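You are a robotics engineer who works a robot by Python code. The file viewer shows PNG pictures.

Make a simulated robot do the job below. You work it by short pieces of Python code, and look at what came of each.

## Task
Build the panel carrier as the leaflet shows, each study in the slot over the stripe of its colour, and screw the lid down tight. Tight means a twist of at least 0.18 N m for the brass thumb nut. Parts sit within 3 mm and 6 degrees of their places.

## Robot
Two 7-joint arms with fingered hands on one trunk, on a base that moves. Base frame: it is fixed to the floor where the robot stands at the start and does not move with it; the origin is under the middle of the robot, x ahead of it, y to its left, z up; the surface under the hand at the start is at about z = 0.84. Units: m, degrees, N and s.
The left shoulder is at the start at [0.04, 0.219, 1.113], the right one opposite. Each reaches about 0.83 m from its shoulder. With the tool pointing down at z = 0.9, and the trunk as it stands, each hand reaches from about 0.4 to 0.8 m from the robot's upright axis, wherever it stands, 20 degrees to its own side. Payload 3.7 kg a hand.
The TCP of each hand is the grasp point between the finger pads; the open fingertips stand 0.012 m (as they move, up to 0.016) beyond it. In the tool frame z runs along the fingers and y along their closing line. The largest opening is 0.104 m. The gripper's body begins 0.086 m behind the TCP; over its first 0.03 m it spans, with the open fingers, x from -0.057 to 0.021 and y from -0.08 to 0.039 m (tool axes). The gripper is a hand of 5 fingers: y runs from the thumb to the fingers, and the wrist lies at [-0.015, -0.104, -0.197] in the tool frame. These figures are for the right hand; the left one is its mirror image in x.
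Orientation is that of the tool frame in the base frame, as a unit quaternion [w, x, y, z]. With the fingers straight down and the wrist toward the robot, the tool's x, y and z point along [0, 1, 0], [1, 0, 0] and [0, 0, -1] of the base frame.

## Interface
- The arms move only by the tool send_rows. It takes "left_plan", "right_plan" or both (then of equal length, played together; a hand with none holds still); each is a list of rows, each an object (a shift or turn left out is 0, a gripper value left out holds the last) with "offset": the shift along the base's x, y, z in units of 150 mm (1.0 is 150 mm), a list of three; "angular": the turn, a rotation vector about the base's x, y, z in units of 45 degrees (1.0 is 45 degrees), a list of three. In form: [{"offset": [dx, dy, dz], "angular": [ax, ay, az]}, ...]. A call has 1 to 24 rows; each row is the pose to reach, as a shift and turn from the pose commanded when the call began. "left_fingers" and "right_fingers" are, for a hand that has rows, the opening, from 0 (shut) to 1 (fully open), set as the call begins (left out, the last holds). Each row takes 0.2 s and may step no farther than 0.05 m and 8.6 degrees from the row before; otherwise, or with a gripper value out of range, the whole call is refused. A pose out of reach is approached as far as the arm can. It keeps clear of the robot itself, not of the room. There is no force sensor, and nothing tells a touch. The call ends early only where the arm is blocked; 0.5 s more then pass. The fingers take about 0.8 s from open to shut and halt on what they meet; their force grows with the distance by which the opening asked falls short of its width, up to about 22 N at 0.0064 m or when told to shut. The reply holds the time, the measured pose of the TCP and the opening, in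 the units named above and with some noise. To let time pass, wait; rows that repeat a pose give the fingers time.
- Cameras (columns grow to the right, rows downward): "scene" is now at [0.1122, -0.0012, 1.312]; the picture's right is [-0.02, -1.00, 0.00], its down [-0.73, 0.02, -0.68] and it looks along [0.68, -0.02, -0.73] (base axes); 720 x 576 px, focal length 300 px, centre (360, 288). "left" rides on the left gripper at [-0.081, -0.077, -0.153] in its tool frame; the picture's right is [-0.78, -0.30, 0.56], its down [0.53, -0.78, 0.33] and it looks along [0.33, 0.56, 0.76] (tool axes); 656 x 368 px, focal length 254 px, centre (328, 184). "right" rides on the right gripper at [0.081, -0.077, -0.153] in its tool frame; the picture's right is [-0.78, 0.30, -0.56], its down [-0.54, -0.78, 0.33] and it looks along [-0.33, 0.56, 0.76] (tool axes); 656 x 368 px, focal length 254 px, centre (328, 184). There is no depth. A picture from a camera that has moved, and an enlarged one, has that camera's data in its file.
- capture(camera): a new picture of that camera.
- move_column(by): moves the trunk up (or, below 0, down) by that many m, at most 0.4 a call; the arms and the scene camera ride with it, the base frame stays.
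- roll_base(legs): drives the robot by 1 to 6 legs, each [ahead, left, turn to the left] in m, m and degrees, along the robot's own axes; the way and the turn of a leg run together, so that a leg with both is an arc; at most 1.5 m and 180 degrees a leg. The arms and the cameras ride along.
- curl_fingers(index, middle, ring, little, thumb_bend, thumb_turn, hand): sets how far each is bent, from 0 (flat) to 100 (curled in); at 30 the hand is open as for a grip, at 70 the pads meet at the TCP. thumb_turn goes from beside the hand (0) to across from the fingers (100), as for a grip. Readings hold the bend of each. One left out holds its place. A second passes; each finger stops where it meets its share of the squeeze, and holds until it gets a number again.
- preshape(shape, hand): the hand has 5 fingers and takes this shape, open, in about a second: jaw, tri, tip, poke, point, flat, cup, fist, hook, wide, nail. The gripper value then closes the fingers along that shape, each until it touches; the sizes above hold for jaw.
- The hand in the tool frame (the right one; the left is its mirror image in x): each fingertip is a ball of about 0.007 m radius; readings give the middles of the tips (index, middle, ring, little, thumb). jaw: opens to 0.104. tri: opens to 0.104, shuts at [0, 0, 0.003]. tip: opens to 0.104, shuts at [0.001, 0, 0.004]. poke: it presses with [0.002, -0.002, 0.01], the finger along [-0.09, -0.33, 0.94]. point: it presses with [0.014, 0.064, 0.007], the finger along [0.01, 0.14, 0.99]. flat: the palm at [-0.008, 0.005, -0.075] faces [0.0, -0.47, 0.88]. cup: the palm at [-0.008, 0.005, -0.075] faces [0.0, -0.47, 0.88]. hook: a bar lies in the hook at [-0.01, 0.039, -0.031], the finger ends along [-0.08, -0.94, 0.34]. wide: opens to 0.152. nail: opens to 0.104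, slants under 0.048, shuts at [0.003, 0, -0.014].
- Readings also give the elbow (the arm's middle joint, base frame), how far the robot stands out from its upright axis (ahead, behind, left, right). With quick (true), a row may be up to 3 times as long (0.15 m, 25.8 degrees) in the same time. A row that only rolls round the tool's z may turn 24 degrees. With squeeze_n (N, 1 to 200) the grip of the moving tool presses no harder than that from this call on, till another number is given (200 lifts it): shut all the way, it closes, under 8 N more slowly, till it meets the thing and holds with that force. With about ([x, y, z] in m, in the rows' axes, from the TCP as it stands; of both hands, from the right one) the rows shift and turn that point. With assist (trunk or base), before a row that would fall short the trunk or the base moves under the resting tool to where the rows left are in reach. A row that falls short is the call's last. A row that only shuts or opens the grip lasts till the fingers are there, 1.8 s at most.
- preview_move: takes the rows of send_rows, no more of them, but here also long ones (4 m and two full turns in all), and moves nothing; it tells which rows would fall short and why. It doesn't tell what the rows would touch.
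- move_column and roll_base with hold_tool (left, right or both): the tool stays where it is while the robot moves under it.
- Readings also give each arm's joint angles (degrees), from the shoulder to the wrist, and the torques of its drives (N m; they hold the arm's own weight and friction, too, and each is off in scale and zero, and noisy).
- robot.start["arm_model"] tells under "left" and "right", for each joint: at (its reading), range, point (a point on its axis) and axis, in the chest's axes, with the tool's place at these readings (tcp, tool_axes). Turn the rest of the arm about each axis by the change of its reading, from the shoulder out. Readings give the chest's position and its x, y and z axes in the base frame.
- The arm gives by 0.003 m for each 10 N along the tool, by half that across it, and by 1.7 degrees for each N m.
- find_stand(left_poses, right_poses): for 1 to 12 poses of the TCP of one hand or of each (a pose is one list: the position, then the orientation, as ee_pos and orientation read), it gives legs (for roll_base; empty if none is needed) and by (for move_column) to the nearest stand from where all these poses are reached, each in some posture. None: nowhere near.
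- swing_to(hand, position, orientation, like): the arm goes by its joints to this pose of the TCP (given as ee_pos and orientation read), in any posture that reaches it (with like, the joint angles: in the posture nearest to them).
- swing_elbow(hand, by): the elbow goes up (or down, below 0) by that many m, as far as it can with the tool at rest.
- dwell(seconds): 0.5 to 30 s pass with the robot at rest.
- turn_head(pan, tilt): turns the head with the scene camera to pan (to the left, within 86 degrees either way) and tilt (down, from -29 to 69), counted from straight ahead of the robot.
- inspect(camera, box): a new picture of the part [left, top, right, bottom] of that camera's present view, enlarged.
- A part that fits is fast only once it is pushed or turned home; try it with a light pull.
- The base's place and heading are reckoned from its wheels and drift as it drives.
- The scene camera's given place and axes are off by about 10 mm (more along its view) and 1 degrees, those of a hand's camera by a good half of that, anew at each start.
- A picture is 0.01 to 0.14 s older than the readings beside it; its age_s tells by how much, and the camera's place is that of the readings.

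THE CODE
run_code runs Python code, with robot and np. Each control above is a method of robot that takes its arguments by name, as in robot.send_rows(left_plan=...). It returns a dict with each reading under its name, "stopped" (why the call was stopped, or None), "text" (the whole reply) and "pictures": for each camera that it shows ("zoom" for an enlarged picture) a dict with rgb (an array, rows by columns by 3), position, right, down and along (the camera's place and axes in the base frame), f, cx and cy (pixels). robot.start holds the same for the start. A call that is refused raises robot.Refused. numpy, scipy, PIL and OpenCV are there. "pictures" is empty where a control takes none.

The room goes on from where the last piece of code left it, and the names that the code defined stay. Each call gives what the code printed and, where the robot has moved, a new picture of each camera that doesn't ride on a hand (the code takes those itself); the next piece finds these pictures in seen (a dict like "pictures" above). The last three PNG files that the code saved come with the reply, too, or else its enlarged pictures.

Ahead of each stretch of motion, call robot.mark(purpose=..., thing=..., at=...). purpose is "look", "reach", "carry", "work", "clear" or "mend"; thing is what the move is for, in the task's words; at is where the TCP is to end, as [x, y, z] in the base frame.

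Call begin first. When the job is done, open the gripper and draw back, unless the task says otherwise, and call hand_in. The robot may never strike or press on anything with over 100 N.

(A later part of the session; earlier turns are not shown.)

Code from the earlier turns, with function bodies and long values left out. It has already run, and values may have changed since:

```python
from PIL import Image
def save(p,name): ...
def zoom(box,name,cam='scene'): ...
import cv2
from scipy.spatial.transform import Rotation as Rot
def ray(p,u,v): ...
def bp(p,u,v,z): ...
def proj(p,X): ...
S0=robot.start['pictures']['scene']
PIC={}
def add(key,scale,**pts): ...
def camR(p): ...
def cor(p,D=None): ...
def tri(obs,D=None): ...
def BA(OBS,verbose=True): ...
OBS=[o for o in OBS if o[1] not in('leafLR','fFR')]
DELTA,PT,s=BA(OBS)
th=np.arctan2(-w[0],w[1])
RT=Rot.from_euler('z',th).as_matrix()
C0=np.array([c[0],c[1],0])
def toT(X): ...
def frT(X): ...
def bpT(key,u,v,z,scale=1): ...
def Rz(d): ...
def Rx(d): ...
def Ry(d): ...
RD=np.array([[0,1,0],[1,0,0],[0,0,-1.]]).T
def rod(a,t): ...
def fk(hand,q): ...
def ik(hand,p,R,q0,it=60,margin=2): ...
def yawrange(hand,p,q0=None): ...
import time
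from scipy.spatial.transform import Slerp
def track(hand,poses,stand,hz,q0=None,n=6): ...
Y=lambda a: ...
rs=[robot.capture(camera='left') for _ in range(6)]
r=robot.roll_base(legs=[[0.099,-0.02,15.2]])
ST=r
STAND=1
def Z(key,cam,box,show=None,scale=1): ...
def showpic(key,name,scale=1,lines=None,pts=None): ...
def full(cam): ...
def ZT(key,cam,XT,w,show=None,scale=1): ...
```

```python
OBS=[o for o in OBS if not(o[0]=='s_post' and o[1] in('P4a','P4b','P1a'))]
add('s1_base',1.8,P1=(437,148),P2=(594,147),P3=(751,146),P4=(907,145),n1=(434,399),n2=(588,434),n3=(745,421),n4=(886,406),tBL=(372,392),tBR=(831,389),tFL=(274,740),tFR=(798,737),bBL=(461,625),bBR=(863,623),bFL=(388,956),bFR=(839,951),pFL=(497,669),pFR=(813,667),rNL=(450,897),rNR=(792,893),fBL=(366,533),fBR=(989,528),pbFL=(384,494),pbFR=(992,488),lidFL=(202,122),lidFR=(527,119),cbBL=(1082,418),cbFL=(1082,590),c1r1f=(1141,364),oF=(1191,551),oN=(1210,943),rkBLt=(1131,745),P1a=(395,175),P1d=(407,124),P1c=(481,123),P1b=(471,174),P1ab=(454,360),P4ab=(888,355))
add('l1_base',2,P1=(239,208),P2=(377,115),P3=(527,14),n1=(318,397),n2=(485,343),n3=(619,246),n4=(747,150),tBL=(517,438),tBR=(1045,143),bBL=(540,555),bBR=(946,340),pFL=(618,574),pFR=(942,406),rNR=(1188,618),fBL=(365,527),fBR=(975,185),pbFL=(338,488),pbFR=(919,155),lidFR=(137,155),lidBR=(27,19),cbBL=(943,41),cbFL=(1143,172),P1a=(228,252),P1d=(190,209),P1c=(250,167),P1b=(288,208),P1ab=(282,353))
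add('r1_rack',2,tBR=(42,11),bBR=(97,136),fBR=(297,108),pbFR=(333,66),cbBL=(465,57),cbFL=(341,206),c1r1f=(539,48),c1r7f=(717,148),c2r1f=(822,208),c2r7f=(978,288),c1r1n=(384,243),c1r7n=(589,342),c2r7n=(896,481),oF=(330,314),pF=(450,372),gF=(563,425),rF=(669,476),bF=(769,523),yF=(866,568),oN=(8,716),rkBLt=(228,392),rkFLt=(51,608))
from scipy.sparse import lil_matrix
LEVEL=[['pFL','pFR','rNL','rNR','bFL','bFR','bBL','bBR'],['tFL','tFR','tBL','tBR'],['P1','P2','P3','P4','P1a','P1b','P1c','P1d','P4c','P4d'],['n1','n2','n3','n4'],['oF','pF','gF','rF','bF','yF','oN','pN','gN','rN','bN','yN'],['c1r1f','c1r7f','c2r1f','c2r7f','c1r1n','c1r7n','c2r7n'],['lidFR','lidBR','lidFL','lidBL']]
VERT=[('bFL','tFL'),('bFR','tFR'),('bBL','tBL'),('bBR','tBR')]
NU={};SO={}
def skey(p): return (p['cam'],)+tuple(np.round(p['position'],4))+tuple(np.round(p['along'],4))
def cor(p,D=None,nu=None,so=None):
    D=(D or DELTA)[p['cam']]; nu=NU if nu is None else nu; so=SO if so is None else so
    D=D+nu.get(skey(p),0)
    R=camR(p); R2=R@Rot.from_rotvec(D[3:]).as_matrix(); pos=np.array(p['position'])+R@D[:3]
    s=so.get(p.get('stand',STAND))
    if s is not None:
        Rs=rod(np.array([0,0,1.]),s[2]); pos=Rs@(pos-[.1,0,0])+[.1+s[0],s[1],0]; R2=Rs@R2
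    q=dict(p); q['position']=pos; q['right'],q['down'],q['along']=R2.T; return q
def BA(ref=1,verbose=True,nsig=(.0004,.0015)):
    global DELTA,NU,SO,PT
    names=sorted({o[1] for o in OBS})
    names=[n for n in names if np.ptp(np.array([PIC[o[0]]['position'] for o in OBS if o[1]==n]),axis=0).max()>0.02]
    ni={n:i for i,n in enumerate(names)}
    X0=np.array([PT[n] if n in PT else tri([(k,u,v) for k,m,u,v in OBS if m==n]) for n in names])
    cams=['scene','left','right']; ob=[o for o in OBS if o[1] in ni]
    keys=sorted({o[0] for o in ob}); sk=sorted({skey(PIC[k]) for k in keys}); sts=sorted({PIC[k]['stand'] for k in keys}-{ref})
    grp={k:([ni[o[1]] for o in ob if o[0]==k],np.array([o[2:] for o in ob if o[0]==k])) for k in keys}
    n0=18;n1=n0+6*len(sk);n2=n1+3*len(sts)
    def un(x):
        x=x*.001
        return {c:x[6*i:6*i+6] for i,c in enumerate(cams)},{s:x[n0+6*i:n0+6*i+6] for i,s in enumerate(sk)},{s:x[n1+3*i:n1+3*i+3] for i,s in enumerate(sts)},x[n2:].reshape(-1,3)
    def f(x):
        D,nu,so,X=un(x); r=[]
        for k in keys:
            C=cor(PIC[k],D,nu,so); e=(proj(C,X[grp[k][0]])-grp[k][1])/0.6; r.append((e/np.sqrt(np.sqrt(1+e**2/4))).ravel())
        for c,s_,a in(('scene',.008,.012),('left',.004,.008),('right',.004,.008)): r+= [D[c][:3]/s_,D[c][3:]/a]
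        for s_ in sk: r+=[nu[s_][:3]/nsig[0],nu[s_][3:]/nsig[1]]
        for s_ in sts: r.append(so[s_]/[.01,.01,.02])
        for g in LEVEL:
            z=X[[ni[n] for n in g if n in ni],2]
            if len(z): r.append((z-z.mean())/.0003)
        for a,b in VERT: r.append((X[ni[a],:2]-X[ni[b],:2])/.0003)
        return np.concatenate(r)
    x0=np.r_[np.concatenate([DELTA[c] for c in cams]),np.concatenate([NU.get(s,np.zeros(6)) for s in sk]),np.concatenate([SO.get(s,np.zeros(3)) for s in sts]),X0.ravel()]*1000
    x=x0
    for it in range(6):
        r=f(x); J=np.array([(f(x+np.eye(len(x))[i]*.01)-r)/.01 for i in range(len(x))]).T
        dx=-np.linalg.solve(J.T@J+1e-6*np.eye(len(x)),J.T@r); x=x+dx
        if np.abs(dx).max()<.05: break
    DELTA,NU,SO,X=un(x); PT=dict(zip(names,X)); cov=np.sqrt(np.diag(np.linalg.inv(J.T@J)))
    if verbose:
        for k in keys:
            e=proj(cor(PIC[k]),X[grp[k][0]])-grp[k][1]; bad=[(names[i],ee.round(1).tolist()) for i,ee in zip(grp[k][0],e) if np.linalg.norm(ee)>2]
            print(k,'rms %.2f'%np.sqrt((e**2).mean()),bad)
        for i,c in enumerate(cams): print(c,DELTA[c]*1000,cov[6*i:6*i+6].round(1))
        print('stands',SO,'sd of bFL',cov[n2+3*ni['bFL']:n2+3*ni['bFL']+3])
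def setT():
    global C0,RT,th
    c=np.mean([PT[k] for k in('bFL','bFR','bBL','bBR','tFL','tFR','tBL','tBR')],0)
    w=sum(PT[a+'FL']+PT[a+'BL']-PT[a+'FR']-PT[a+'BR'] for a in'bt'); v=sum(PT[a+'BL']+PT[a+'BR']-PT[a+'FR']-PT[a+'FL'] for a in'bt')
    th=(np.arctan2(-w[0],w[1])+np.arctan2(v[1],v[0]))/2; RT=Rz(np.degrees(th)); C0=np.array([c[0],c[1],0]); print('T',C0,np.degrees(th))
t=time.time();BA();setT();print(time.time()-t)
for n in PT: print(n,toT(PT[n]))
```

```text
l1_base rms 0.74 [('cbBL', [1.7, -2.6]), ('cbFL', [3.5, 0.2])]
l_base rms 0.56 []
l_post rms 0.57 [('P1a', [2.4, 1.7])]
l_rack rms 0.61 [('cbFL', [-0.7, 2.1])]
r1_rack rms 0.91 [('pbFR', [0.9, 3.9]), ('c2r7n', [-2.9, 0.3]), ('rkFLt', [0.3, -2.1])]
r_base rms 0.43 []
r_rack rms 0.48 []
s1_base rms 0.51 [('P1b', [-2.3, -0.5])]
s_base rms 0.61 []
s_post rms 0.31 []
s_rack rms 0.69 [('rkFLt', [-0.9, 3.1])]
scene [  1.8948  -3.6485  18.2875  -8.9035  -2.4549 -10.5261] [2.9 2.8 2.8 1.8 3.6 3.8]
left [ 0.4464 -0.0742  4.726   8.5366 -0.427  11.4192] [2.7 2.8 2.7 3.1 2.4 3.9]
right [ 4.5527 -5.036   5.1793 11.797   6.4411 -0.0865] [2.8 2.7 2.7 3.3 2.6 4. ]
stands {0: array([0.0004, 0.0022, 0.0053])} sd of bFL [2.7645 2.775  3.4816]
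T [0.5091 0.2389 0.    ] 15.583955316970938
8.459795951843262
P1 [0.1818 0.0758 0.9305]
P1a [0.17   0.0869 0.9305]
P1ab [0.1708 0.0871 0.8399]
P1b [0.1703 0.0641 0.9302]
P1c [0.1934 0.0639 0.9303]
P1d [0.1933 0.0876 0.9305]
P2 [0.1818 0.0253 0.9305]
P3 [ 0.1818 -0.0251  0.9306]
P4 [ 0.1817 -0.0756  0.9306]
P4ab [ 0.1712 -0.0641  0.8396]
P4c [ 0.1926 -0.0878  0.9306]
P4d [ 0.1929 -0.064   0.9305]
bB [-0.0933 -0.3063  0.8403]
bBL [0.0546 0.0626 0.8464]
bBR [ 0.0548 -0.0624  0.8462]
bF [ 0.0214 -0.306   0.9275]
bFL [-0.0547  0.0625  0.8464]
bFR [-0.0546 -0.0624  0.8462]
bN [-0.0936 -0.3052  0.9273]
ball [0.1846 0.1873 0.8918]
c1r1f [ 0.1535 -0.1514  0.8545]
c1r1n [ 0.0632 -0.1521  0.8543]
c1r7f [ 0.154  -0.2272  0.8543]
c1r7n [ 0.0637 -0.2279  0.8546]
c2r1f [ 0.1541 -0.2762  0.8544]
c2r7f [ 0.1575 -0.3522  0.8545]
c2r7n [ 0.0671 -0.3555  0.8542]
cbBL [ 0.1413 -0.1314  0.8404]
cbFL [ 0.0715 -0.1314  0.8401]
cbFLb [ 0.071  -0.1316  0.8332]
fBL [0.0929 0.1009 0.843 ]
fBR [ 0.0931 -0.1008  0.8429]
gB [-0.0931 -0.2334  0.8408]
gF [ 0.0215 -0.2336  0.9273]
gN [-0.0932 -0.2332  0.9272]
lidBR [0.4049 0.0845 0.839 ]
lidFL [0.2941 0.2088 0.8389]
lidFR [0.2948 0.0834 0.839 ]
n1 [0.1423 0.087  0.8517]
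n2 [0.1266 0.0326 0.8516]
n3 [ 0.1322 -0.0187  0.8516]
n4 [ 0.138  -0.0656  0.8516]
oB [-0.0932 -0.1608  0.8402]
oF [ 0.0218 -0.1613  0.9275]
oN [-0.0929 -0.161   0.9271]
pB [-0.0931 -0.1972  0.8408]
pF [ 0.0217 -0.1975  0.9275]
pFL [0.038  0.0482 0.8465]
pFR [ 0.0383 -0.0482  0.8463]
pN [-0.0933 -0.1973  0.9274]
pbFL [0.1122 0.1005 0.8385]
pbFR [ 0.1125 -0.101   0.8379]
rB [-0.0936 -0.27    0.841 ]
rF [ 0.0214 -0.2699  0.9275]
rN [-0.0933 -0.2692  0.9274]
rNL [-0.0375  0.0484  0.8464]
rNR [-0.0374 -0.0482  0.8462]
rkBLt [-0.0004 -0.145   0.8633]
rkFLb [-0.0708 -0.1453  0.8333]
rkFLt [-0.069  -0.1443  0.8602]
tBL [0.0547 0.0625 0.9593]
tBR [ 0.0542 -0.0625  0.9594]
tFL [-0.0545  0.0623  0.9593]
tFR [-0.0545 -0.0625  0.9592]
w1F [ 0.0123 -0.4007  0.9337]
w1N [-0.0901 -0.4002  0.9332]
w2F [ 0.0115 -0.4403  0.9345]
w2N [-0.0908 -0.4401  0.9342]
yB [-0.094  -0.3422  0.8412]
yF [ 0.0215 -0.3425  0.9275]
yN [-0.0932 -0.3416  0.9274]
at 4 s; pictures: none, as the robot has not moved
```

```python
add('l1_base',2,mrod=(32,174)); add('s_post',1.8,mrod=(29,106))
print('mannequin rod',toT(tri([(k,u,v) for k,m,u,v in OBS if m=='mrod'])))
def q2R(q): return Rot.from_quat([q[1],q[2],q[3],q[0]]).as_matrix()
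def R2q(R): q=Rot.from_matrix(R).as_quat(); return [float(q[3]),float(q[0]),float(q[1]),float(q[2])]
def meas(h,st=None):
    st=st or ST; return np.array(st[h+'_ee_pos']),q2R(st[h+'_orientation'])
def measT(h,st=None):
    p,R=meas(h,st); return toT(p),RT.T@R
def ypr(R): return Rot.from_matrix(R@RD.T).as_euler('ZYX',degrees=True)
CMD={h:meas(h) for h in('left','right')}
def cmdT(h): return toT(CMD[h][0]),RT.T@CMD[h][1]
def plan(h,wps,v=0.04,w=7.8,blend=0.02,ease=True):
    # wps: [(posT,RT_or_None[,v])]; returns list of (p,R) in base frame, smooth path
    p0,R0=CMD[h]; P=[p0];Rs=[R0];V=[]
    for wp in wps:
        P.append(frT(wp[0])); Rs.append(Rs[-1] if wp[1] is None else RT@wp[1]); V.append(wp[2] if len(wp)>2 else v)
    T=[0]
    for i in range(len(wps)):
        d=np.linalg.norm(P[i+1]-P[i]); a=np.degrees(Rot.from_matrix(Rs[i+1]@Rs[i].T).magnitude()); T.append(T[-1]+max(d/V[i],a/w,1e-3))
    T=np.array(T); P=np.array(P); sl=Slerp(T,Rot.from_matrix(Rs))
    if ease and T[-1]>1.5:
        n=int(np.ceil(T[-1]+1)); wt=np.ones(n); wt[0]=wt[-1]=.5
    else: n=int(np.ceil(T[-1]-1e-6)); wt=np.ones(max(n,1))
    s=np.cumsum(wt)/wt.sum()*T[-1]; s[-1]=T[-1]
    return [(np.array([np.interp(t,T,P[:,k]) for k in range(3)]),sl(min(t,T[-1])).as_matrix()) for t in s]
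def rows(h,path):
    p0,R0=CMD[h]
    return [{'offset':[float(x) for x in (p-p0)/.15],'angular':[float(x) for x in np.degrees(Rot.from_matrix(R@R0.T).as_rotvec())/45]} for p,R in path]
def status(h):
    p,R=measT(h); c,Rc=cmdT(h)
    print(h,'T',p,'ypr',ypr(R).round(1),'err mm',((p-c)*1000).round(1),'deg',np.degrees(Rot.from_matrix(R@Rc.T).as_rotvec()).round(2),'open',ST[h+'_opening'],'q',ST[h+'_joint angles'],'t',ST['time'])
def run(paths,fingers=None,quiet=False,**kw):
    global ST,LASTPICS
    n=max(len(p) for p in paths.values()); paths={h:list(p)+[p[-1]]*(n-len(p)) for h,p in paths.items()}
    i=0
    while i<n:
        m=min(24,n-i)
        while any(np.degrees(Rot.from_matrix(R@CMD[h][1].T).magnitude())>176 for h in paths for p,R in paths[h][i:i+m]) : m-=1
        a=dict(kw)
        for h in paths:
            a[h+'_plan']=rows(h,paths[h][i:i+m])
            if fingers and h in fingers and i==0: a[h+'_fingers']=float(np.clip(fingers[h],0,1))
        r=robot.send_rows(**a); ST=r
        for h in paths: CMD[h]=paths[h][i+m-1]
        if r['stopped']:
            print('STOPPED',r['stopped'])
            for h in paths: status(h); CMD[h]=meas(h)
            raise RuntimeError('stopped')
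        i+=m
    if not quiet:
        for h in paths: status(h)
    return r
def go(h,wps,f=None,v=0.04,w=7.8,hold=0,quiet=False,**kw):
    p=plan(h,wps,v,w); p+= [p[-1]]*hold
    return run({h:p},None if f is None else {h:f},quiet,**kw)
def grip(h,f,**kw): return run({h:[CMD[h]]},{h:f},**kw)
def preview(h,wps):
    p0,R0=CMD[h]; path=[];R=R0
    for wp in wps:
        R=R if wp[1] is None else RT@wp[1]; path.append((frT(wp[0]),R))
    r=robot.preview_move(**{h+'_plan':rows(h,path)}); print(r['text'])
def mark(purpose,thing,pT): robot.mark(purpose=purpose,thing=thing,at=[round(float(x),4) for x in frT(pT)])
mark('reach','corner post',[.182,.076,.917])
ST=robot.preshape(shape='tri',hand='left'); print({k:v for k,v in ST.items() if k.startswith('left')})
status('left')
preview('left',[((.182,.076,.98),Y(0)),((.182,.076,.917),None),((.182,.076,1.05),None),((.055,.063,1.05),Y(90)),((.055,.063,.925),None)])
preview('left',[((.182,.0,1.05),Y(0)),((.055,.063,1.05),Y(-90)),((-.055,.063,1.05),Y(-179)),((-.055,.063,.925),None)])
```

```text
mannequin rod [0.182  0.1239 1.013 ]
{'left_ee_pos': [0.456, 0.434, 1.1766], 'left_orientation': [0.0, 0.604, 0.797, -0.001], 'left_opening': 0.1021, 'left_shape': 'tri', 'left_bend': [31.0, 30.0, 93.0, 92.0, 30.0, 97.0], 'left_fingertips': [[-0.0074, 0.0581, 0.0033], [0.0098, 0.0589, 0.0044], [0.0252, -0.0078, -0.0522], [0.0359, -0.0093, -0.0551], [0.0002, -0.0586, 0.0018]], 'left_joint angles': [65.1, 58.7, -24.5, 113.1, 66.9, -106.6, 33.9], 'left_joint torques': [9.34, 3.8, 4.28, -0.2, -0.57, 0.88, 0.04], 'left_elbow': [0.1694, 0.5153, 1.1678]}
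left T [0.0013 0.2022 1.1766] ypr [ 0.1  0.1 -0.1] err mm [-3.2 -0.3  0.1] deg [0.   0.   0.16] open 0.1021 q [65.1, 58.7, -24.5, 113.1, 66.9, -106.6, 33.9] t 4.8
every row is in reach
left fingertips at the last pose, as now bent (base frame): [[0.535, 0.37, 0.923], [0.518, 0.366, 0.922], [0.52, 0.299, 0.978], [0.51, 0.294, 0.981], [0.558, 0.255, 0.924]]
every row is in reach
left fingertips at the last pose, as now bent (base frame): [[0.379, 0.274, 0.923], [0.383, 0.257, 0.922], [0.45, 0.26, 0.978], [0.455, 0.251, 0.981], [0.493, 0.299, 0.924]]
at 5 s; pictures: scene
```

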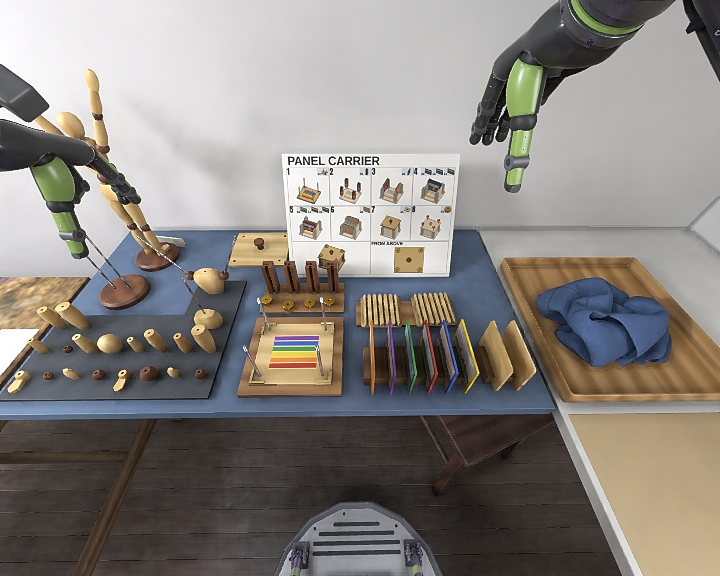

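```python
print(ST['robot x, y, heading'],ST['chest position'],ST['chest axes'])
p=full('left'); print(p['position'],PIC['l1_base']['position']); p=full('scene'); print(p['position'],PIC['s1_base']['position'])
print(ST['right_ee_pos'])
ZT('s2_base','scene',[0.06,0,0.89],180,'a.png',1.0)
a=cv2.cvtColor(PIC['s2_base']['rgb'].astype('uint8'),cv2.COLOR_RGB2GRAY).astype('float32'); b=cv2.cvtColor(PIC['s1_base']['rgb'].astype('uint8'),cv2.COLOR_RGB2GRAY).astype('float32')
print(cv2.phaseCorrelate(a,b),[PIC[k][c] for k in('s1_base','s2_base') for c in('cx','cy')])
ZT('l2_h','left',toT(CMD['left'][0]),330,'b.png',2)
```

```text
[0.1012, -0.0068, 15.6] [0.1038, -0.0053, 1.2227] [[0.9634, 0.268, -0.0022], [-0.268, 0.9634, -0.0007], [0.0019, 0.0013, 1.0]]
[0.4045 0.3357 1.3289] [0.407  0.335  1.3307]
[0.2106 0.0223 1.4216] [0.2122 0.0228 1.4214]
[0.5915, -0.0409, 1.2607]
((-4.926470115033794, 5.056338226828757), 0.7848146497467418) [616.0, 176.0, 620.0, 172.0]
at 5 s; pictures: a.png, b.png
```

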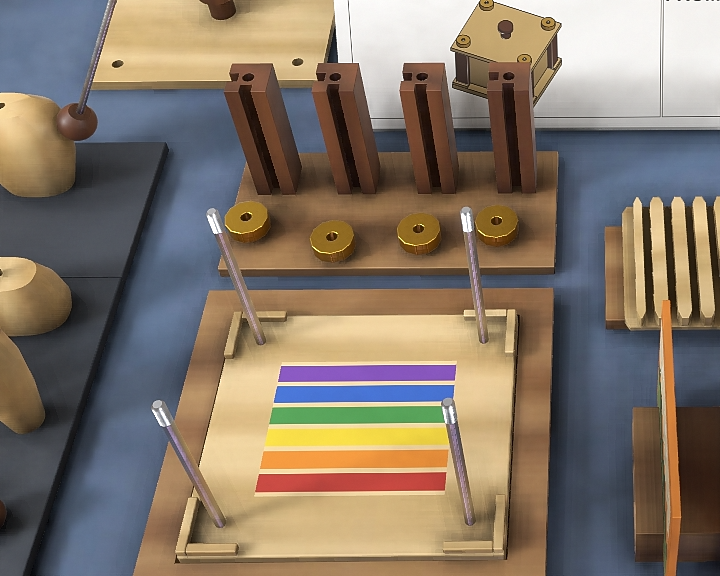

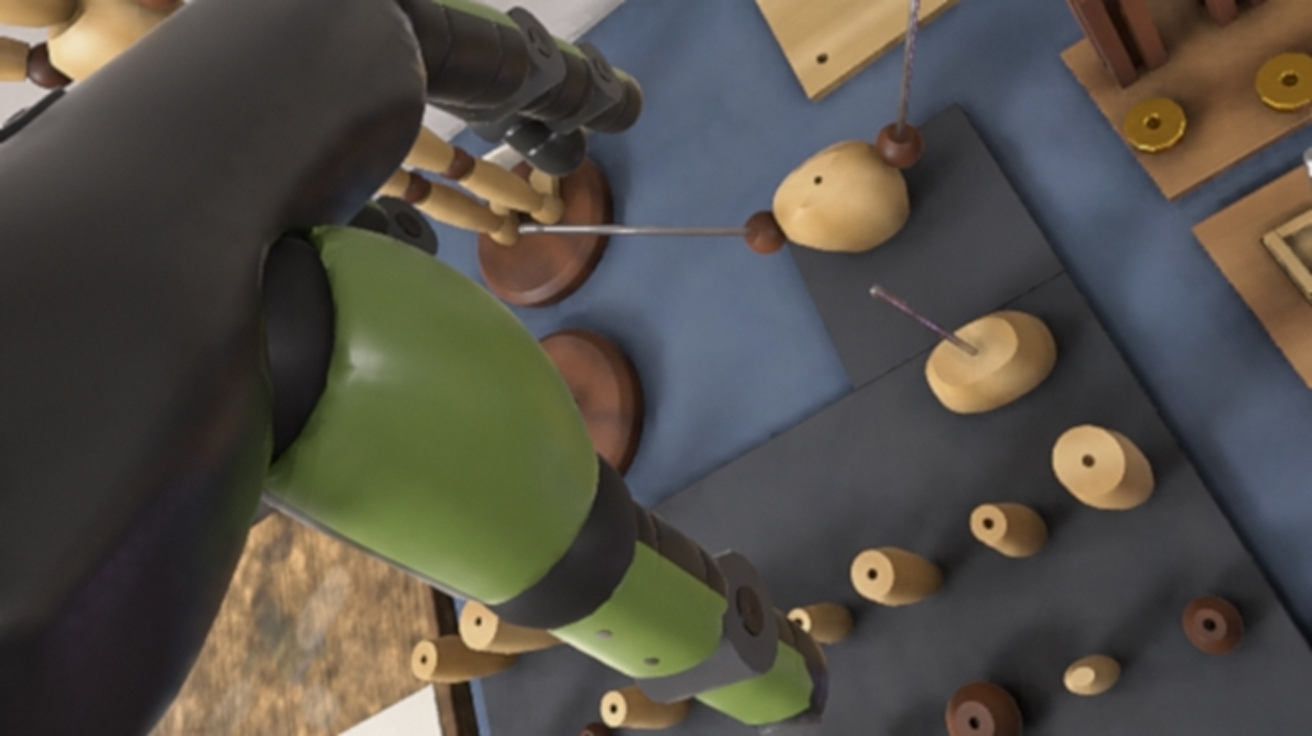

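```python
PIC['S0']=dict(S0,cam='scene',stand=0); PIC['S1']=full('scene')
print(toT(tri([('S0',177,97),('S1',281,153)])),toT(tri([('S0',367,82),('S1',460,153)])))
def bpP(key,u,v,axis,val,scale=1):
    o,d=ray(cor(PIC[key]),u/scale,v/scale); o=toT(o); d=RT.T@d; return o+d*(val-o[axis])/d[axis]
print(bpP('S1',281,153,1,0.043),bpP('S1',460,153,1,-0.375),bpP('S1',451,276,2,0.832),bpP('S1',289,276,2,0.832))
CMD['left']=((meas('left')[0]+CMD['left'][0])/2,CMD['left'][1])
HIST=[]
_run=run
def run(paths,fingers=None,quiet=False,**kw):
    r=_run(paths,fingers,quiet,**kw)
    for h in('left','right'):
        p,R=meas(h); HIST.append((h,p-CMD[h][0],Rot.from_matrix(R@CMD[h][1].T).as_rotvec(),h in paths))
    return r
mark('reach','corner post',[.182,-.0756,.913])
go('left',[((.1817,-.0756,.965),Y(0))],f=0.48)
print(ST['left_fingertips'])
ZT('l3','left',[.15,-.05,.92],330,'a.png',2)
ZT('s3','scene',[.182,-.05,.94],120,'b.png',1.5)
```

```text
[0.3945 0.0461 1.0952] [ 0.384  -0.382   1.0998]
[0.3813 0.043  1.101 ] [ 0.3664 -0.375   1.1074] [ 0.2366 -0.3893  0.832 ] [0.2403 0.0493 0.832 ]
left T [ 0.1812 -0.0756  0.9656] ypr [0.1 0.2 0. ] err mm [-0.5  0.   0.6] deg [0.02 0.16 0.1 ] open 0.0492 q [65.0, 12.2, -57.8, 72.1, 30.3, -79.6, 47.2] t 8.0
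[[-0.0089, 0.0321, 0.0042], [0.0088, 0.0312, 0.0042], [0.0248, -0.0063, -0.0555], [0.0378, -0.008, -0.0623], [0.0005, -0.0326, 0.0035]]
at 8 s; pictures: scene, a.png, b.png
```

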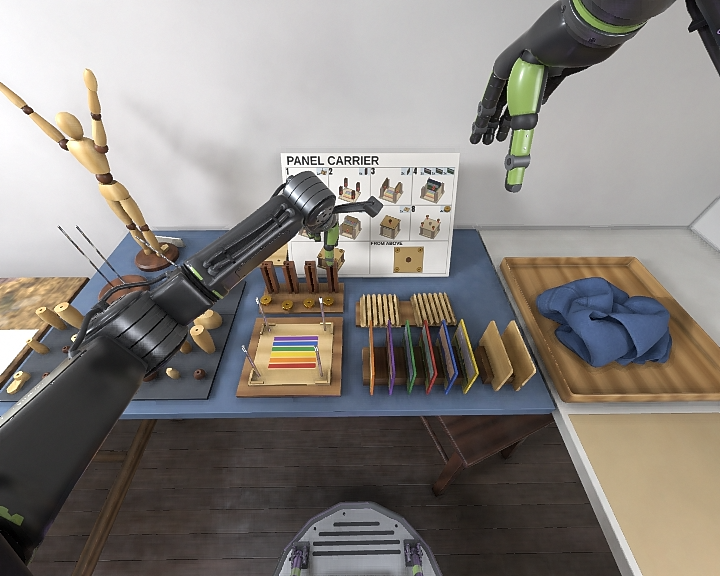

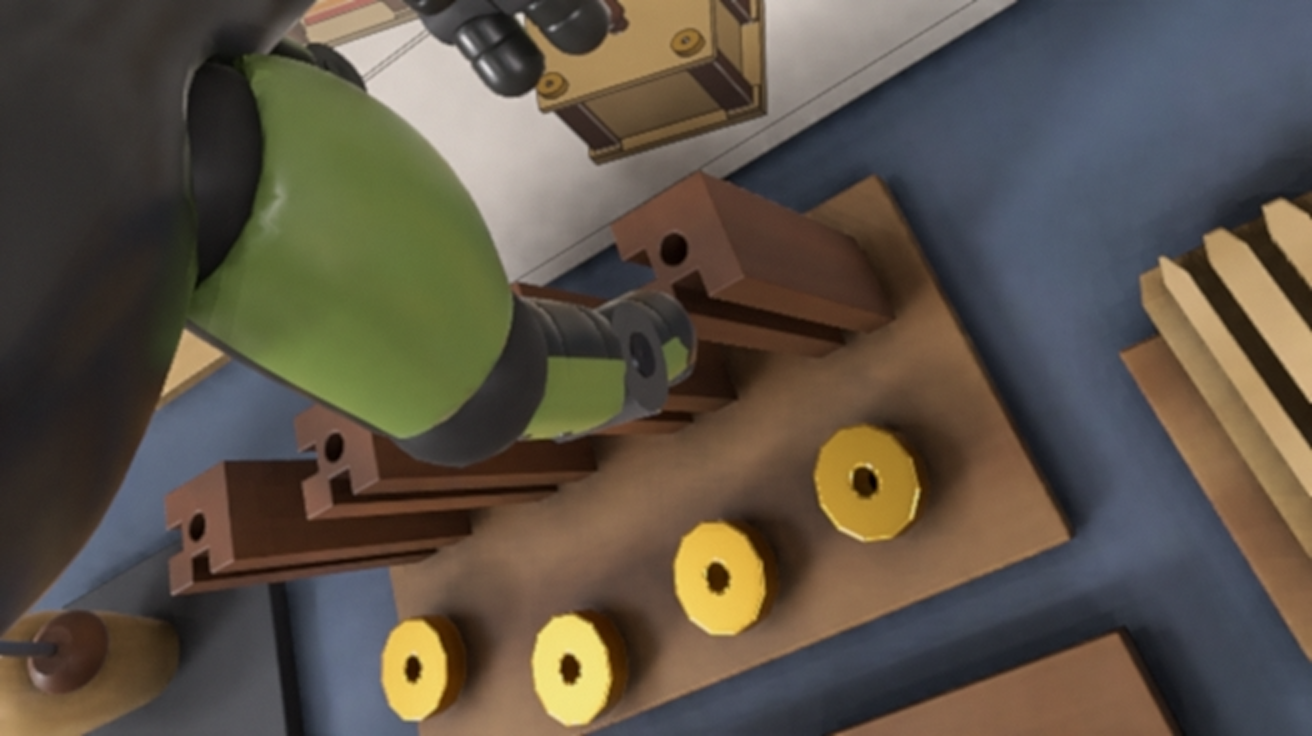

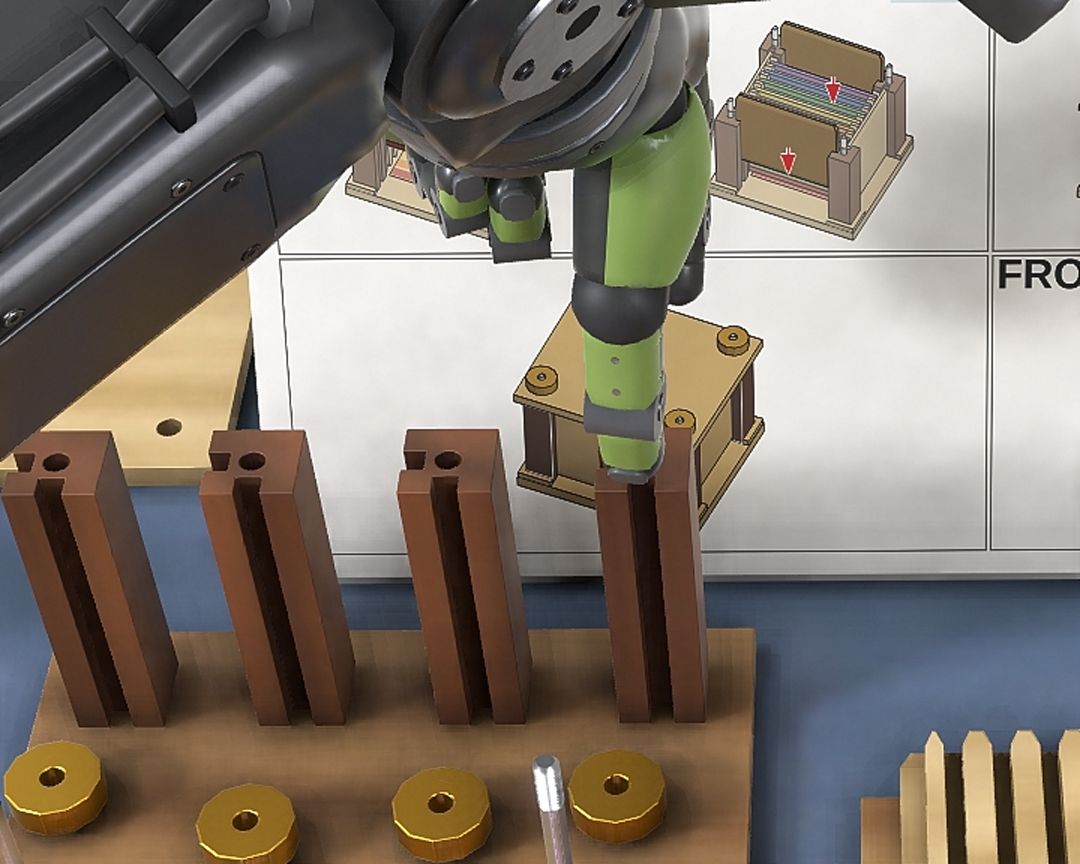

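```python
print(toT(ST['left_elbow']))
for k in('l1_base','l2_h','l3'):
    p=PIC[k]; x,R=meas('left',p['st']); print(R.T@(p['position']-x),R.T@p['along'])
add('l3',2,P4=(674,249),P2=(333,446),P1=(196,528),n4=(865,481),n3=(717,577),n2=(570,668),n1=(413,668),pbFR=(1069,536),fBR=(1121,628),cbBL=(1119,352),c1r1f=(1160,256),P4c=(698,172),P4d=(611,226),P1a=(173,595),P1b=(211,574),P1c=(224,461),P1d=(165,495))
add('s3',1.5,P1=(56,463),P2=(252,461),P3=(448,460),n1=(52,776),n2=(245,820),n3=(440,802),n4=(617,784),tBR=(546,762),lidFR=(169,427),cbBL=(861,798),c1r1f=(934,731))
def overlay(key,name,scale=2,segs=(),circ=(),pts=()):
    z=PIC[key]; C=cor(z); im=cv2.resize(np.ascontiguousarray(z['rgb'].astype('uint8')),None,fx=scale,fy=scale,interpolation=cv2.INTER_CUBIC)
    P=lambda X: tuple(int(round(v)) for v in (proj(C,frT(X))*scale-.5)*16)
    for a,b in segs: cv2.line(im,P(a),P(b),(0,255,255),1,cv2.LINE_AA,4)
    for X,r in circ:
        d=(frT(X)-C['position'])@C['along']; cv2.circle(im,P(X),int(r/d*C['f']*scale*16),(255,0,255),1,cv2.LINE_AA,4)
    for X in pts: cv2.circle(im,P(X),32,(255,0,0),-1,cv2.LINE_AA,4)
    Image.fromarray(im).save(name)
def tipsT(h,st=None):
    p,R=measT(h,st); return [p+R@np.array(t) for t in (st or ST)[h+'_fingertips']]
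BA(nsig=(.0008,.0015));setT()
for n in('P4','P1','bBL','tBL'): print(n,toT(PT[n]))
status('left')
overlay('l3','a.png',2,circ=[(t,.007) for t in tipsT('left')]); overlay('s3','b.png',1.5,circ=[(t,.007) for t in tipsT('left')])
```

```text
[-0.1295  0.1406  1.0986]
[-0.0828 -0.0772 -0.154 ] [0.3353 0.5547 0.7615]
[-0.0809 -0.0764 -0.1521] [0.3338 0.5569 0.7605]
[-0.0813 -0.0772 -0.1522] [0.3312 0.5577 0.7612]
l1_base rms 0.73 [('cbBL', [1.6, -2.6]), ('cbFL', [3.3, 0.2])]
l3 rms 2.01 [('P1b', [10.1, -5.4])]
l_base rms 0.55 []
l_post rms 0.62 [('P1a', [2.5, 1.8])]
l_rack rms 0.60 [('cbFL', [-0.7, 2.1])]
r1_rack rms 0.88 [('pbFR', [0.1, 3.9]), ('c2r7n', [-2.8, 0.3]), ('rkFLt', [0.2, -2.0])]
r_base rms 0.51 []
r_rack rms 0.49 []
s1_base rms 0.55 [('P1b', [-2.7, -0.1])]
s3 rms 0.21 []
s_base rms 0.59 []
s_post rms 0.38 []
s_rack rms 0.69 [('rkFLt', [-0.9, 3.0])]
scene [ 0.3713 -4.5098 20.3398 -8.8033 -0.9825 -8.1485] [2.8 2.7 2.7 1.6 2.3 2.5]
left [ 0.7429 -1.574   5.6154 10.5109  0.0976 13.7112] [2.7 2.7 2.7 2.2 1.7 2.5]
right [ 3.3328 -5.1817  6.0621 11.0188  6.7867  2.5778] [2.7 2.7 2.6 2.4 2.4 3. ]
stands {0: array([0.0008, 0.0039, 0.0058])} sd of bFL [2.7427 2.7885 2.9985]
T [0.5101 0.2395 0.    ] 15.431216480607699
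P4 [ 0.1806 -0.0753  0.9318]
P1 [0.1808 0.0754 0.9319]
bBL [0.0543 0.0623 0.8483]
tBL [0.0544 0.0621 0.9604]
left T [ 0.1803 -0.0754  0.9656] ypr [0.3 0.2 0. ] err mm [-0.5  0.   0.6] deg [0.02 0.16 0.1 ] open 0.0492 q [65.0, 12.2, -57.8, 72.1, 30.3, -79.6, 47.2] t 8.0
at 8 s; pictures: a.png, b.png
```

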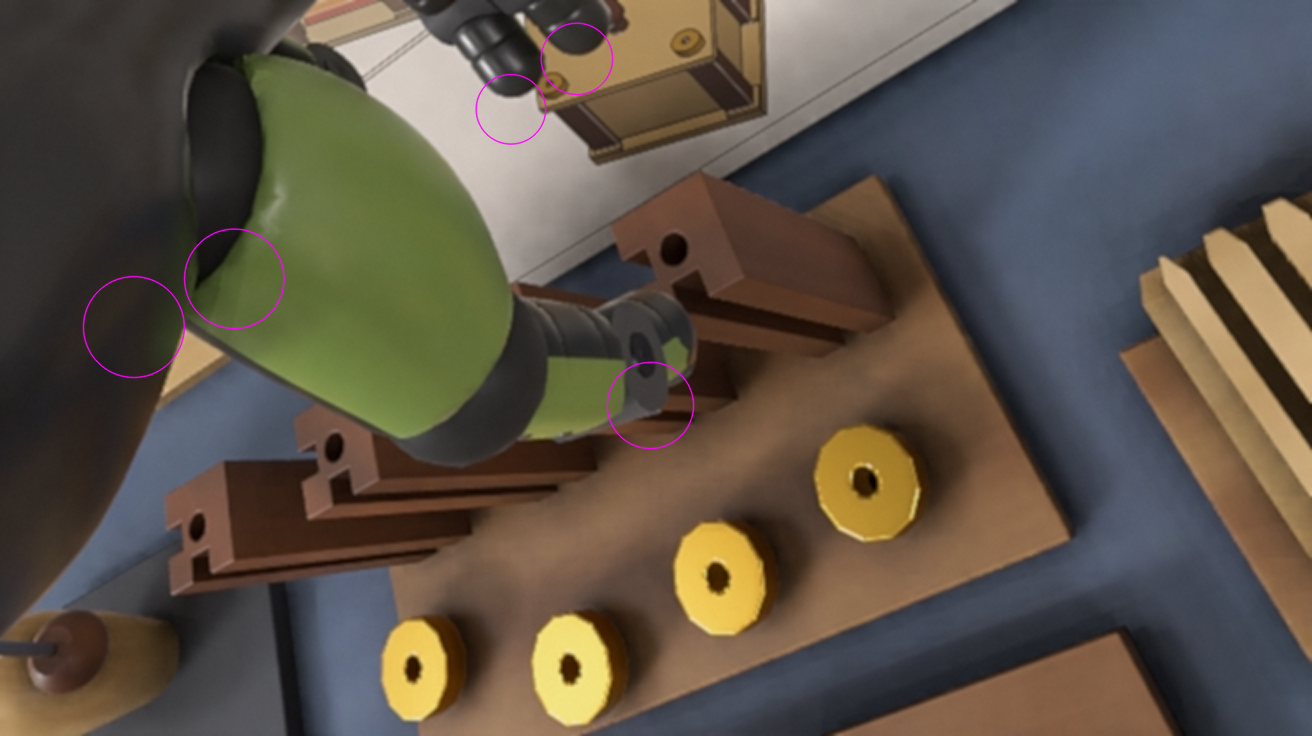

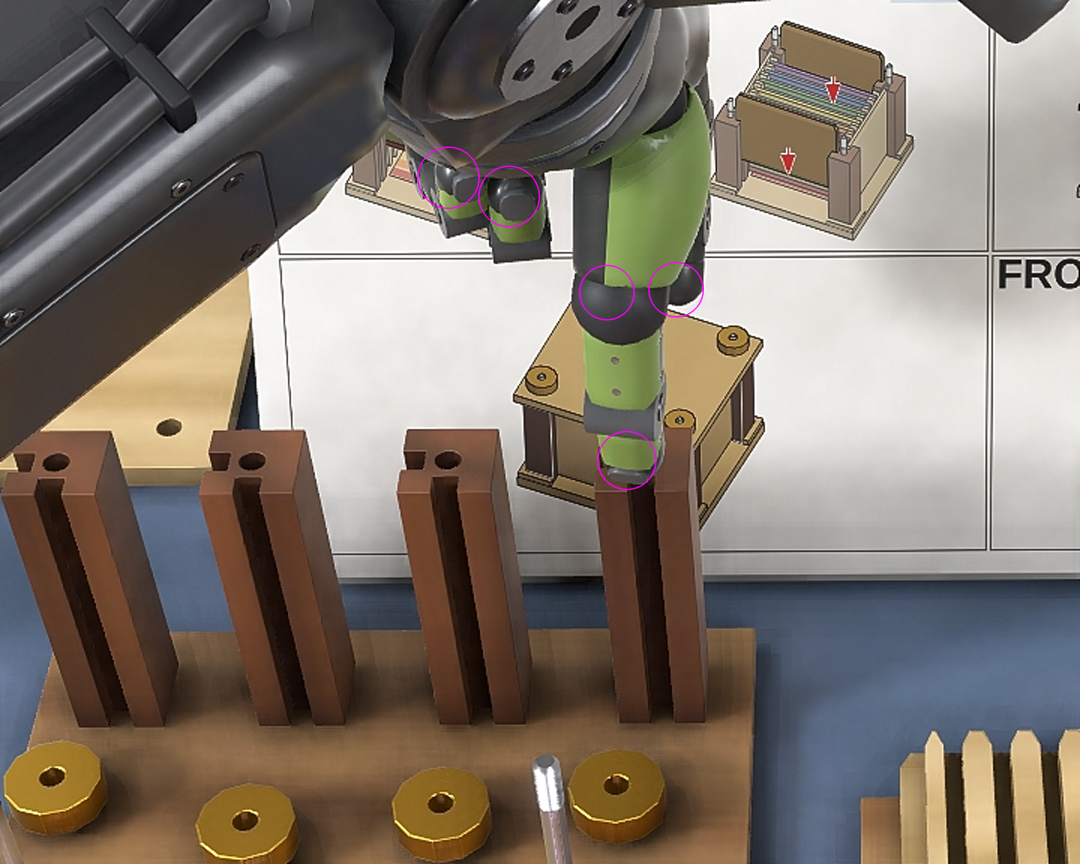

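```python
OBS=[o for o in OBS if not(o[0]=='l3' and o[1]=='P1b')]
Z('l3b','left',[230,70,410,230],'a.png',2)
x,R=meas('right')
ZT('r3h','right',toT(x),330,'b.png',2)
ZT('s3r','scene',toT(x)+[0,0,.02],130,'c.png',1.5)
MOUNT={}
for h in('left','right'):
    L=[(meas(h,p['st']),p) for p in PIC.values() if p['cam']==h and p.get('st',{}).get(h+'_ee_pos')]
    MOUNT[h]=(np.array([-.081 if h=='left' else .081,-.077,-.153]),Rot.from_matrix([R.T@camR(p) for (x,R),p in L]).mean().as_matrix()); print(len(L),MOUNT[h])
overlay('r3h','b.png',2,circ=[(t,.007) for t in tipsT('right')]); overlay('s3r','c.png',1.5,circ=[(t,.007) for t in tipsT('right')])
```

```text
4 (array([-0.081, -0.077, -0.153]), array([[-0.7758,  0.5361,  0.3329],
       [-0.2971, -0.7757,  0.5567],
       [ 0.5567,  0.333 ,  0.7611]]))
2 (array([ 0.081, -0.077, -0.153]), array([[-0.7762, -0.5352, -0.3333],
       [ 0.2966, -0.7765,  0.556 ],
       [-0.5564,  0.3327,  0.7614]]))
at 8 s; pictures: a.png, b.png, c.png
```

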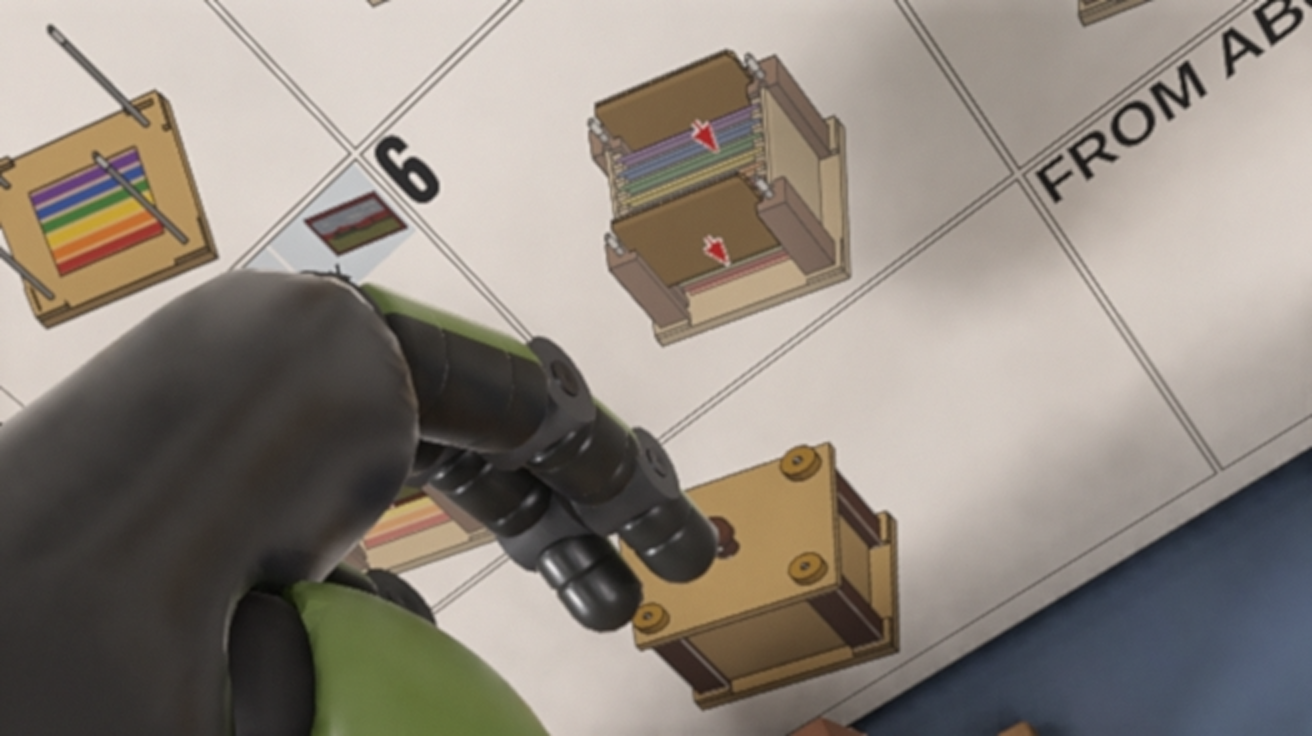

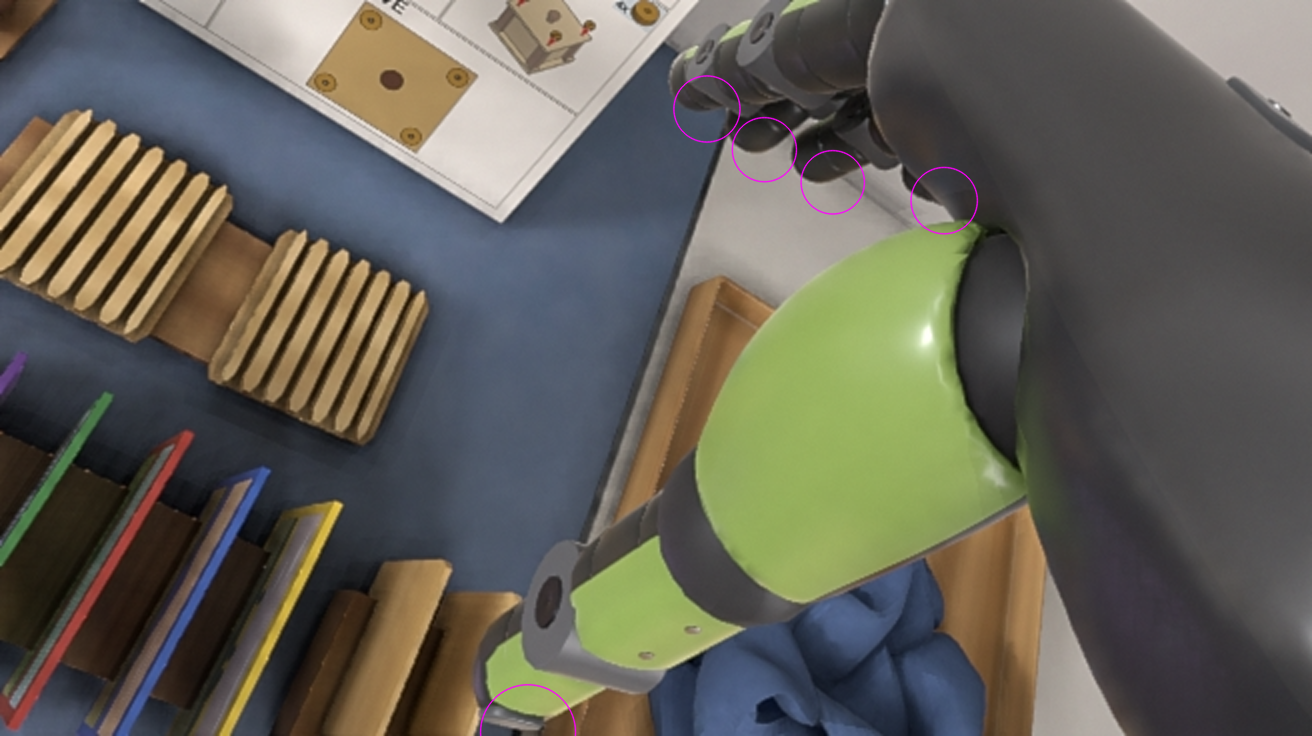

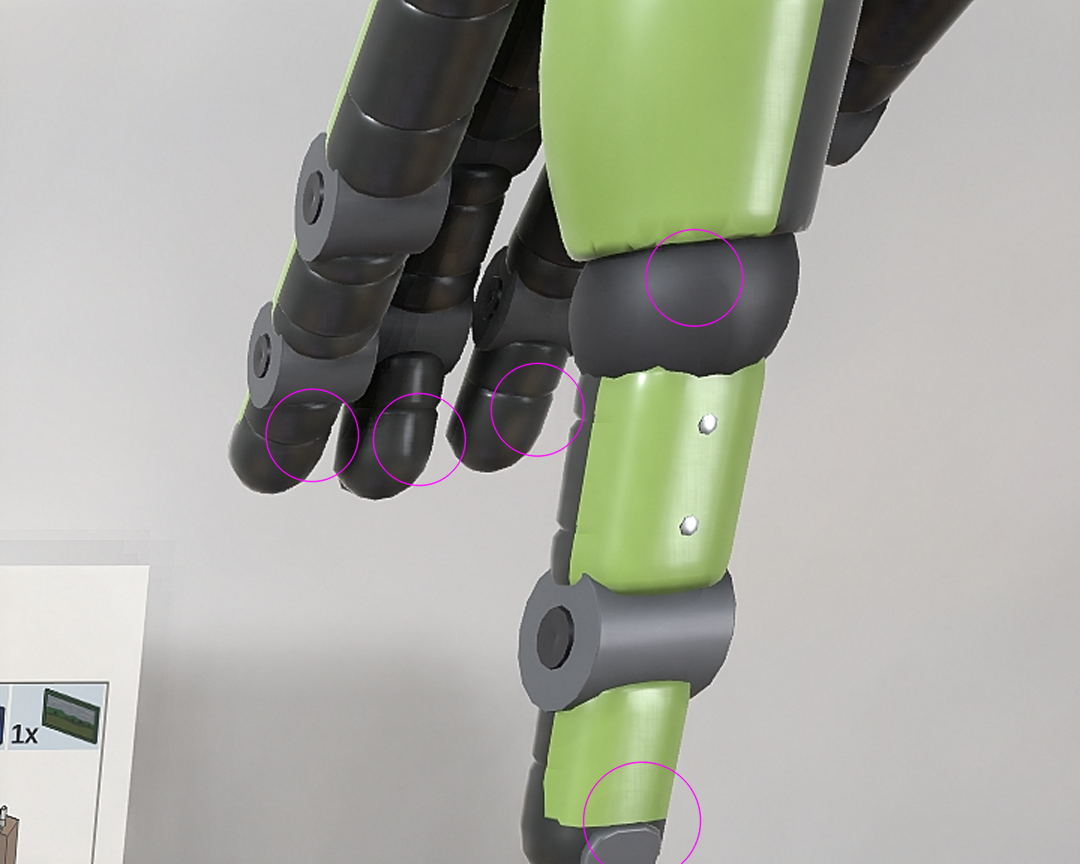

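```python
TIP=[]  # key, hand, idx, u,v, sigma(m)
def addtip(key,scale,hand,**d):
    for n,(u,v,s) in d.items(): TIP.append((key,hand,['index','middle','ring','little','thumb'].index(n),u/scale,v/scale,s*.001))
addtip('l3b',2,'left',index=(682,547,.8),middle=(608,597,.8)); addtip('l3',2,'left',thumb=(657,333,1.5))
addtip('r3h',2,'right',index=(699,81,.8),middle=(758,123,.8),ring=(822,153,.8),thumb=(517,672,1.5))
addtip('s3r',1.5,'right',index=(270,452,1.2),middle=(377,457,1.2),ring=(488,432,1.2)); addtip('s3',1.5,'left',index=(680,282,1.2),thumb=(630,455,1.5))
def tipres(D,nu,so):
    r=[]
    for k,h,i,u,v,s in TIP:
        p=PIC[k]; t=np.array(p['st'][h+'_fingertips'][i])
        if p['cam']==h:
            pm,Rm=MOUNT[h]; d=D[h]; x=(Rm@Rot.from_rotvec(d[3:]).as_matrix()).T@(t-pm-Rm@d[:3])
        else:
            X,R=meas(h,p['st']); C=cor(p,D,nu,{}); x=np.array([C['right'],C['down'],C['along']])@(X+R@t-C['position'])
        r+=[(x[0]-(u-p['cx'])/p['f']*x[2])/s,(x[1]-(v-p['cy'])/p['f']*x[2])/s]
    return np.array(r)
import inspect as _i
def BA(ref=1,verbose=True,nsig=(.0008,.0015)):
    global DELTA,NU,SO,PT
    names=sorted({o[1] for o in OBS})
    names=[n for n in names if np.ptp(np.array([PIC[o[0]]['position'] for o in OBS if o[1]==n]),axis=0).max()>0.02]
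    ni={n:i for i,n in enumerate(names)}
    X0=np.array([PT[n] if n in PT else tri([(k,u,v) for k,m,u,v in OBS if m==n]) for n in names])
    cams=['scene','left','right']; ob=[o for o in OBS if o[1] in ni]
    keys=sorted({o[0] for o in ob}); sk=sorted({skey(PIC[k]) for k in keys}); sts=sorted({PIC[k]['stand'] for k in keys}-{ref})
    grp={k:([ni[o[1]] for o in ob if o[0]==k],np.array([o[2:] for o in ob if o[0]==k])) for k in keys}
    n0=18;n1=n0+6*len(sk);n2=n1+3*len(sts)
    def un(x):
        x=x*.001
        return {c:x[6*i:6*i+6] for i,c in enumerate(cams)},{s:x[n0+6*i:n0+6*i+6] for i,s in enumerate(sk)},{s:x[n1+3*i:n1+3*i+3] for i,s in enumerate(sts)},x[n2:].reshape(-1,3)
    def f(x,pre=None):
        D,nu,so,X=un(x); r=[]
        Cs,tr=pre or ({k:cor(PIC[k],D,nu,so) for k in keys},tipres(D,nu,so))
        for k in keys:
            e=(proj(Cs[k],X[grp[k][0]])-grp[k][1])/0.6; r.append((e/np.sqrt(np.sqrt(1+e**2/4))).ravel())
        r.append(tr)
        for c,s_,a in(('scene',.01,.012),('left',.005,.008),('right',.005,.008)): r+= [D[c][:3]/s_,D[c][3:]/a]
        for s_ in sk: r+=[nu[s_][:3]/nsig[0],nu[s_][3:]/nsig[1]]
        for s_ in sts: r.append(so[s_]/[.01,.01,.02])
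        for g in LEVEL:
            z=X[[ni[n] for n in g if n in ni],2]
            if len(z): r.append((z-z.mean())/.0003)
        for a,b in VERT: r.append((X[ni[a],:2]-X[ni[b],:2])/.0003)
        return np.concatenate(r),(Cs,tr)
    x=np.r_[np.concatenate([DELTA[c] for c in cams]),np.concatenate([NU.get(s,np.zeros(6)) for s in sk]),np.concatenate([SO.get(s,np.zeros(3)) for s in sts]),X0.ravel()]*1000
    I=np.eye(len(x))
    for it in range(6):
        r,pre=f(x); J=np.array([(f(x+I[i]*.01,pre if i>=n2 else None)[0]-r)/.01 for i in range(len(x))]).T
        dx=-np.linalg.solve(J.T@J+1e-6*I,J.T@r); x=x+dx
        if np.abs(dx).max()<.05: break
    DELTA,NU,SO,X=un(x); PT=dict(zip(names,X)); cov=np.sqrt(np.diag(np.linalg.inv(J.T@J)))
    if verbose:
        for k in keys[-99:]:
            e=proj(cor(PIC[k]),X[grp[k][0]])-grp[k][1]; bad=[(names[i],ee.round(1).tolist()) for i,ee in zip(grp[k][0],e) if np.linalg.norm(ee)>2.5]
            print(k,'%.2f'%np.sqrt((e**2).mean()),bad or '',end='; ')
        print()
        for i,c in enumerate(cams): print(c,(DELTA[c]*1000).round(1),cov[6*i:6*i+6].round(1))
        print('tips',tipres(DELTA,NU,SO).round(1))
        print('stands',SO,'sd of bFL',cov[n2+3*ni['bFL']:n2+3*ni['bFL']+3])
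BA();setT()
for n in('P4','P1','bBL','tBL','n1','oF','cbFLb'): print(n,toT(PT[n]))
status('left')
```

```text
l1_base 0.70 [('cbBL', [1.7, -2.6]), ('cbFL', [3.2, 0.2])]; l3 0.44 ; l_base 0.55 ; l_post 0.62 [('P1a', [2.5, 1.9])]; l_rack 0.60 ; r1_rack 0.85 [('pbFR', [0.1, 3.8]), ('c2r7n', [-2.7, 0.4])]; r_base 0.53 ; r_rack 0.48 ; s1_base 0.52 ; s3 0.21 ; s_base 0.61 ; s_post 0.37 ; s_rack 0.69 [('rkFLt', [-0.8, 3.1])]; 
scene [  2.5  -1.3   9.6  -9.2  -3.3 -10.1] [1.3 0.9 1.  1.5 2.  1.9]
left [ 1.1  4.4 -4.3  8.5 -0.6 11.7] [0.6 0.6 1.1 1.8 1.6 1.9]
right [ 3.8  0.5 -2.1 12.2  4.3  0.4] [0.7 0.6 1.2 2.2 2.1 2. ]
tips [ 0.2 -0.3  0.5  1.1 -1.   1.  -0.1  0.3 -1.1 -0.2 -0.5  0.4  0.7 -1.1  1.  -0.2  0.7 -0.4  1.2 -0.8 -0.5 -0.  -0.2 -1. ]
stands {0: array([0.0016, 0.0007, 0.0055])} sd of bFL [0.83   0.9327 1.5108]
T [0.5006 0.236  0.    ] 15.588144018325181
P4 [ 0.1806 -0.0753  0.9372]
P1 [0.1807 0.0754 0.9373]
bBL [0.0543 0.0623 0.8536]
tBL [0.0544 0.0621 0.9658]
n1 [0.1415 0.0866 0.8589]
oF [ 0.0217 -0.1604  0.934 ]
cbFLb [ 0.0706 -0.1308  0.8404]
left T [ 0.1902 -0.0751  0.9656] ypr [0.1 0.2 0. ] err mm [-0.5  0.   0.6] deg [0.02 0.16 0.1 ] open 0.0492 q [65.0, 12.2, -57.8, 72.1, 30.3, -79.6, 47.2] t 8.0
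at 8 s; pictures: none, as the robot has not moved
```

```python
go('left',[((.1806,-.0753,.948),Y(0),.02),((.1806,-.0753,.921),Y(0),.02)])
ZT('l4','left',[.18,-.075,.92],200,'a.png',2)
overlay('l4','a.png',2,circ=[(t,.007) for t in tipsT('left')],pts=[toT(PT[n]) for n in('P4','n4','n3','P4c','P4d')])
```

```text
left T [ 0.1785 -0.0759  0.9221] ypr [-0.1  0.2  0. ] err mm [-2.1 -0.6  1.1] deg [ 0.02  0.16 -0.06] open 0.0492 q [60.3, 12.9, -59.1, 73.1, 27.2, -76.3, 49.2] t 9.2
at 9 s; pictures: scene, a.png
```

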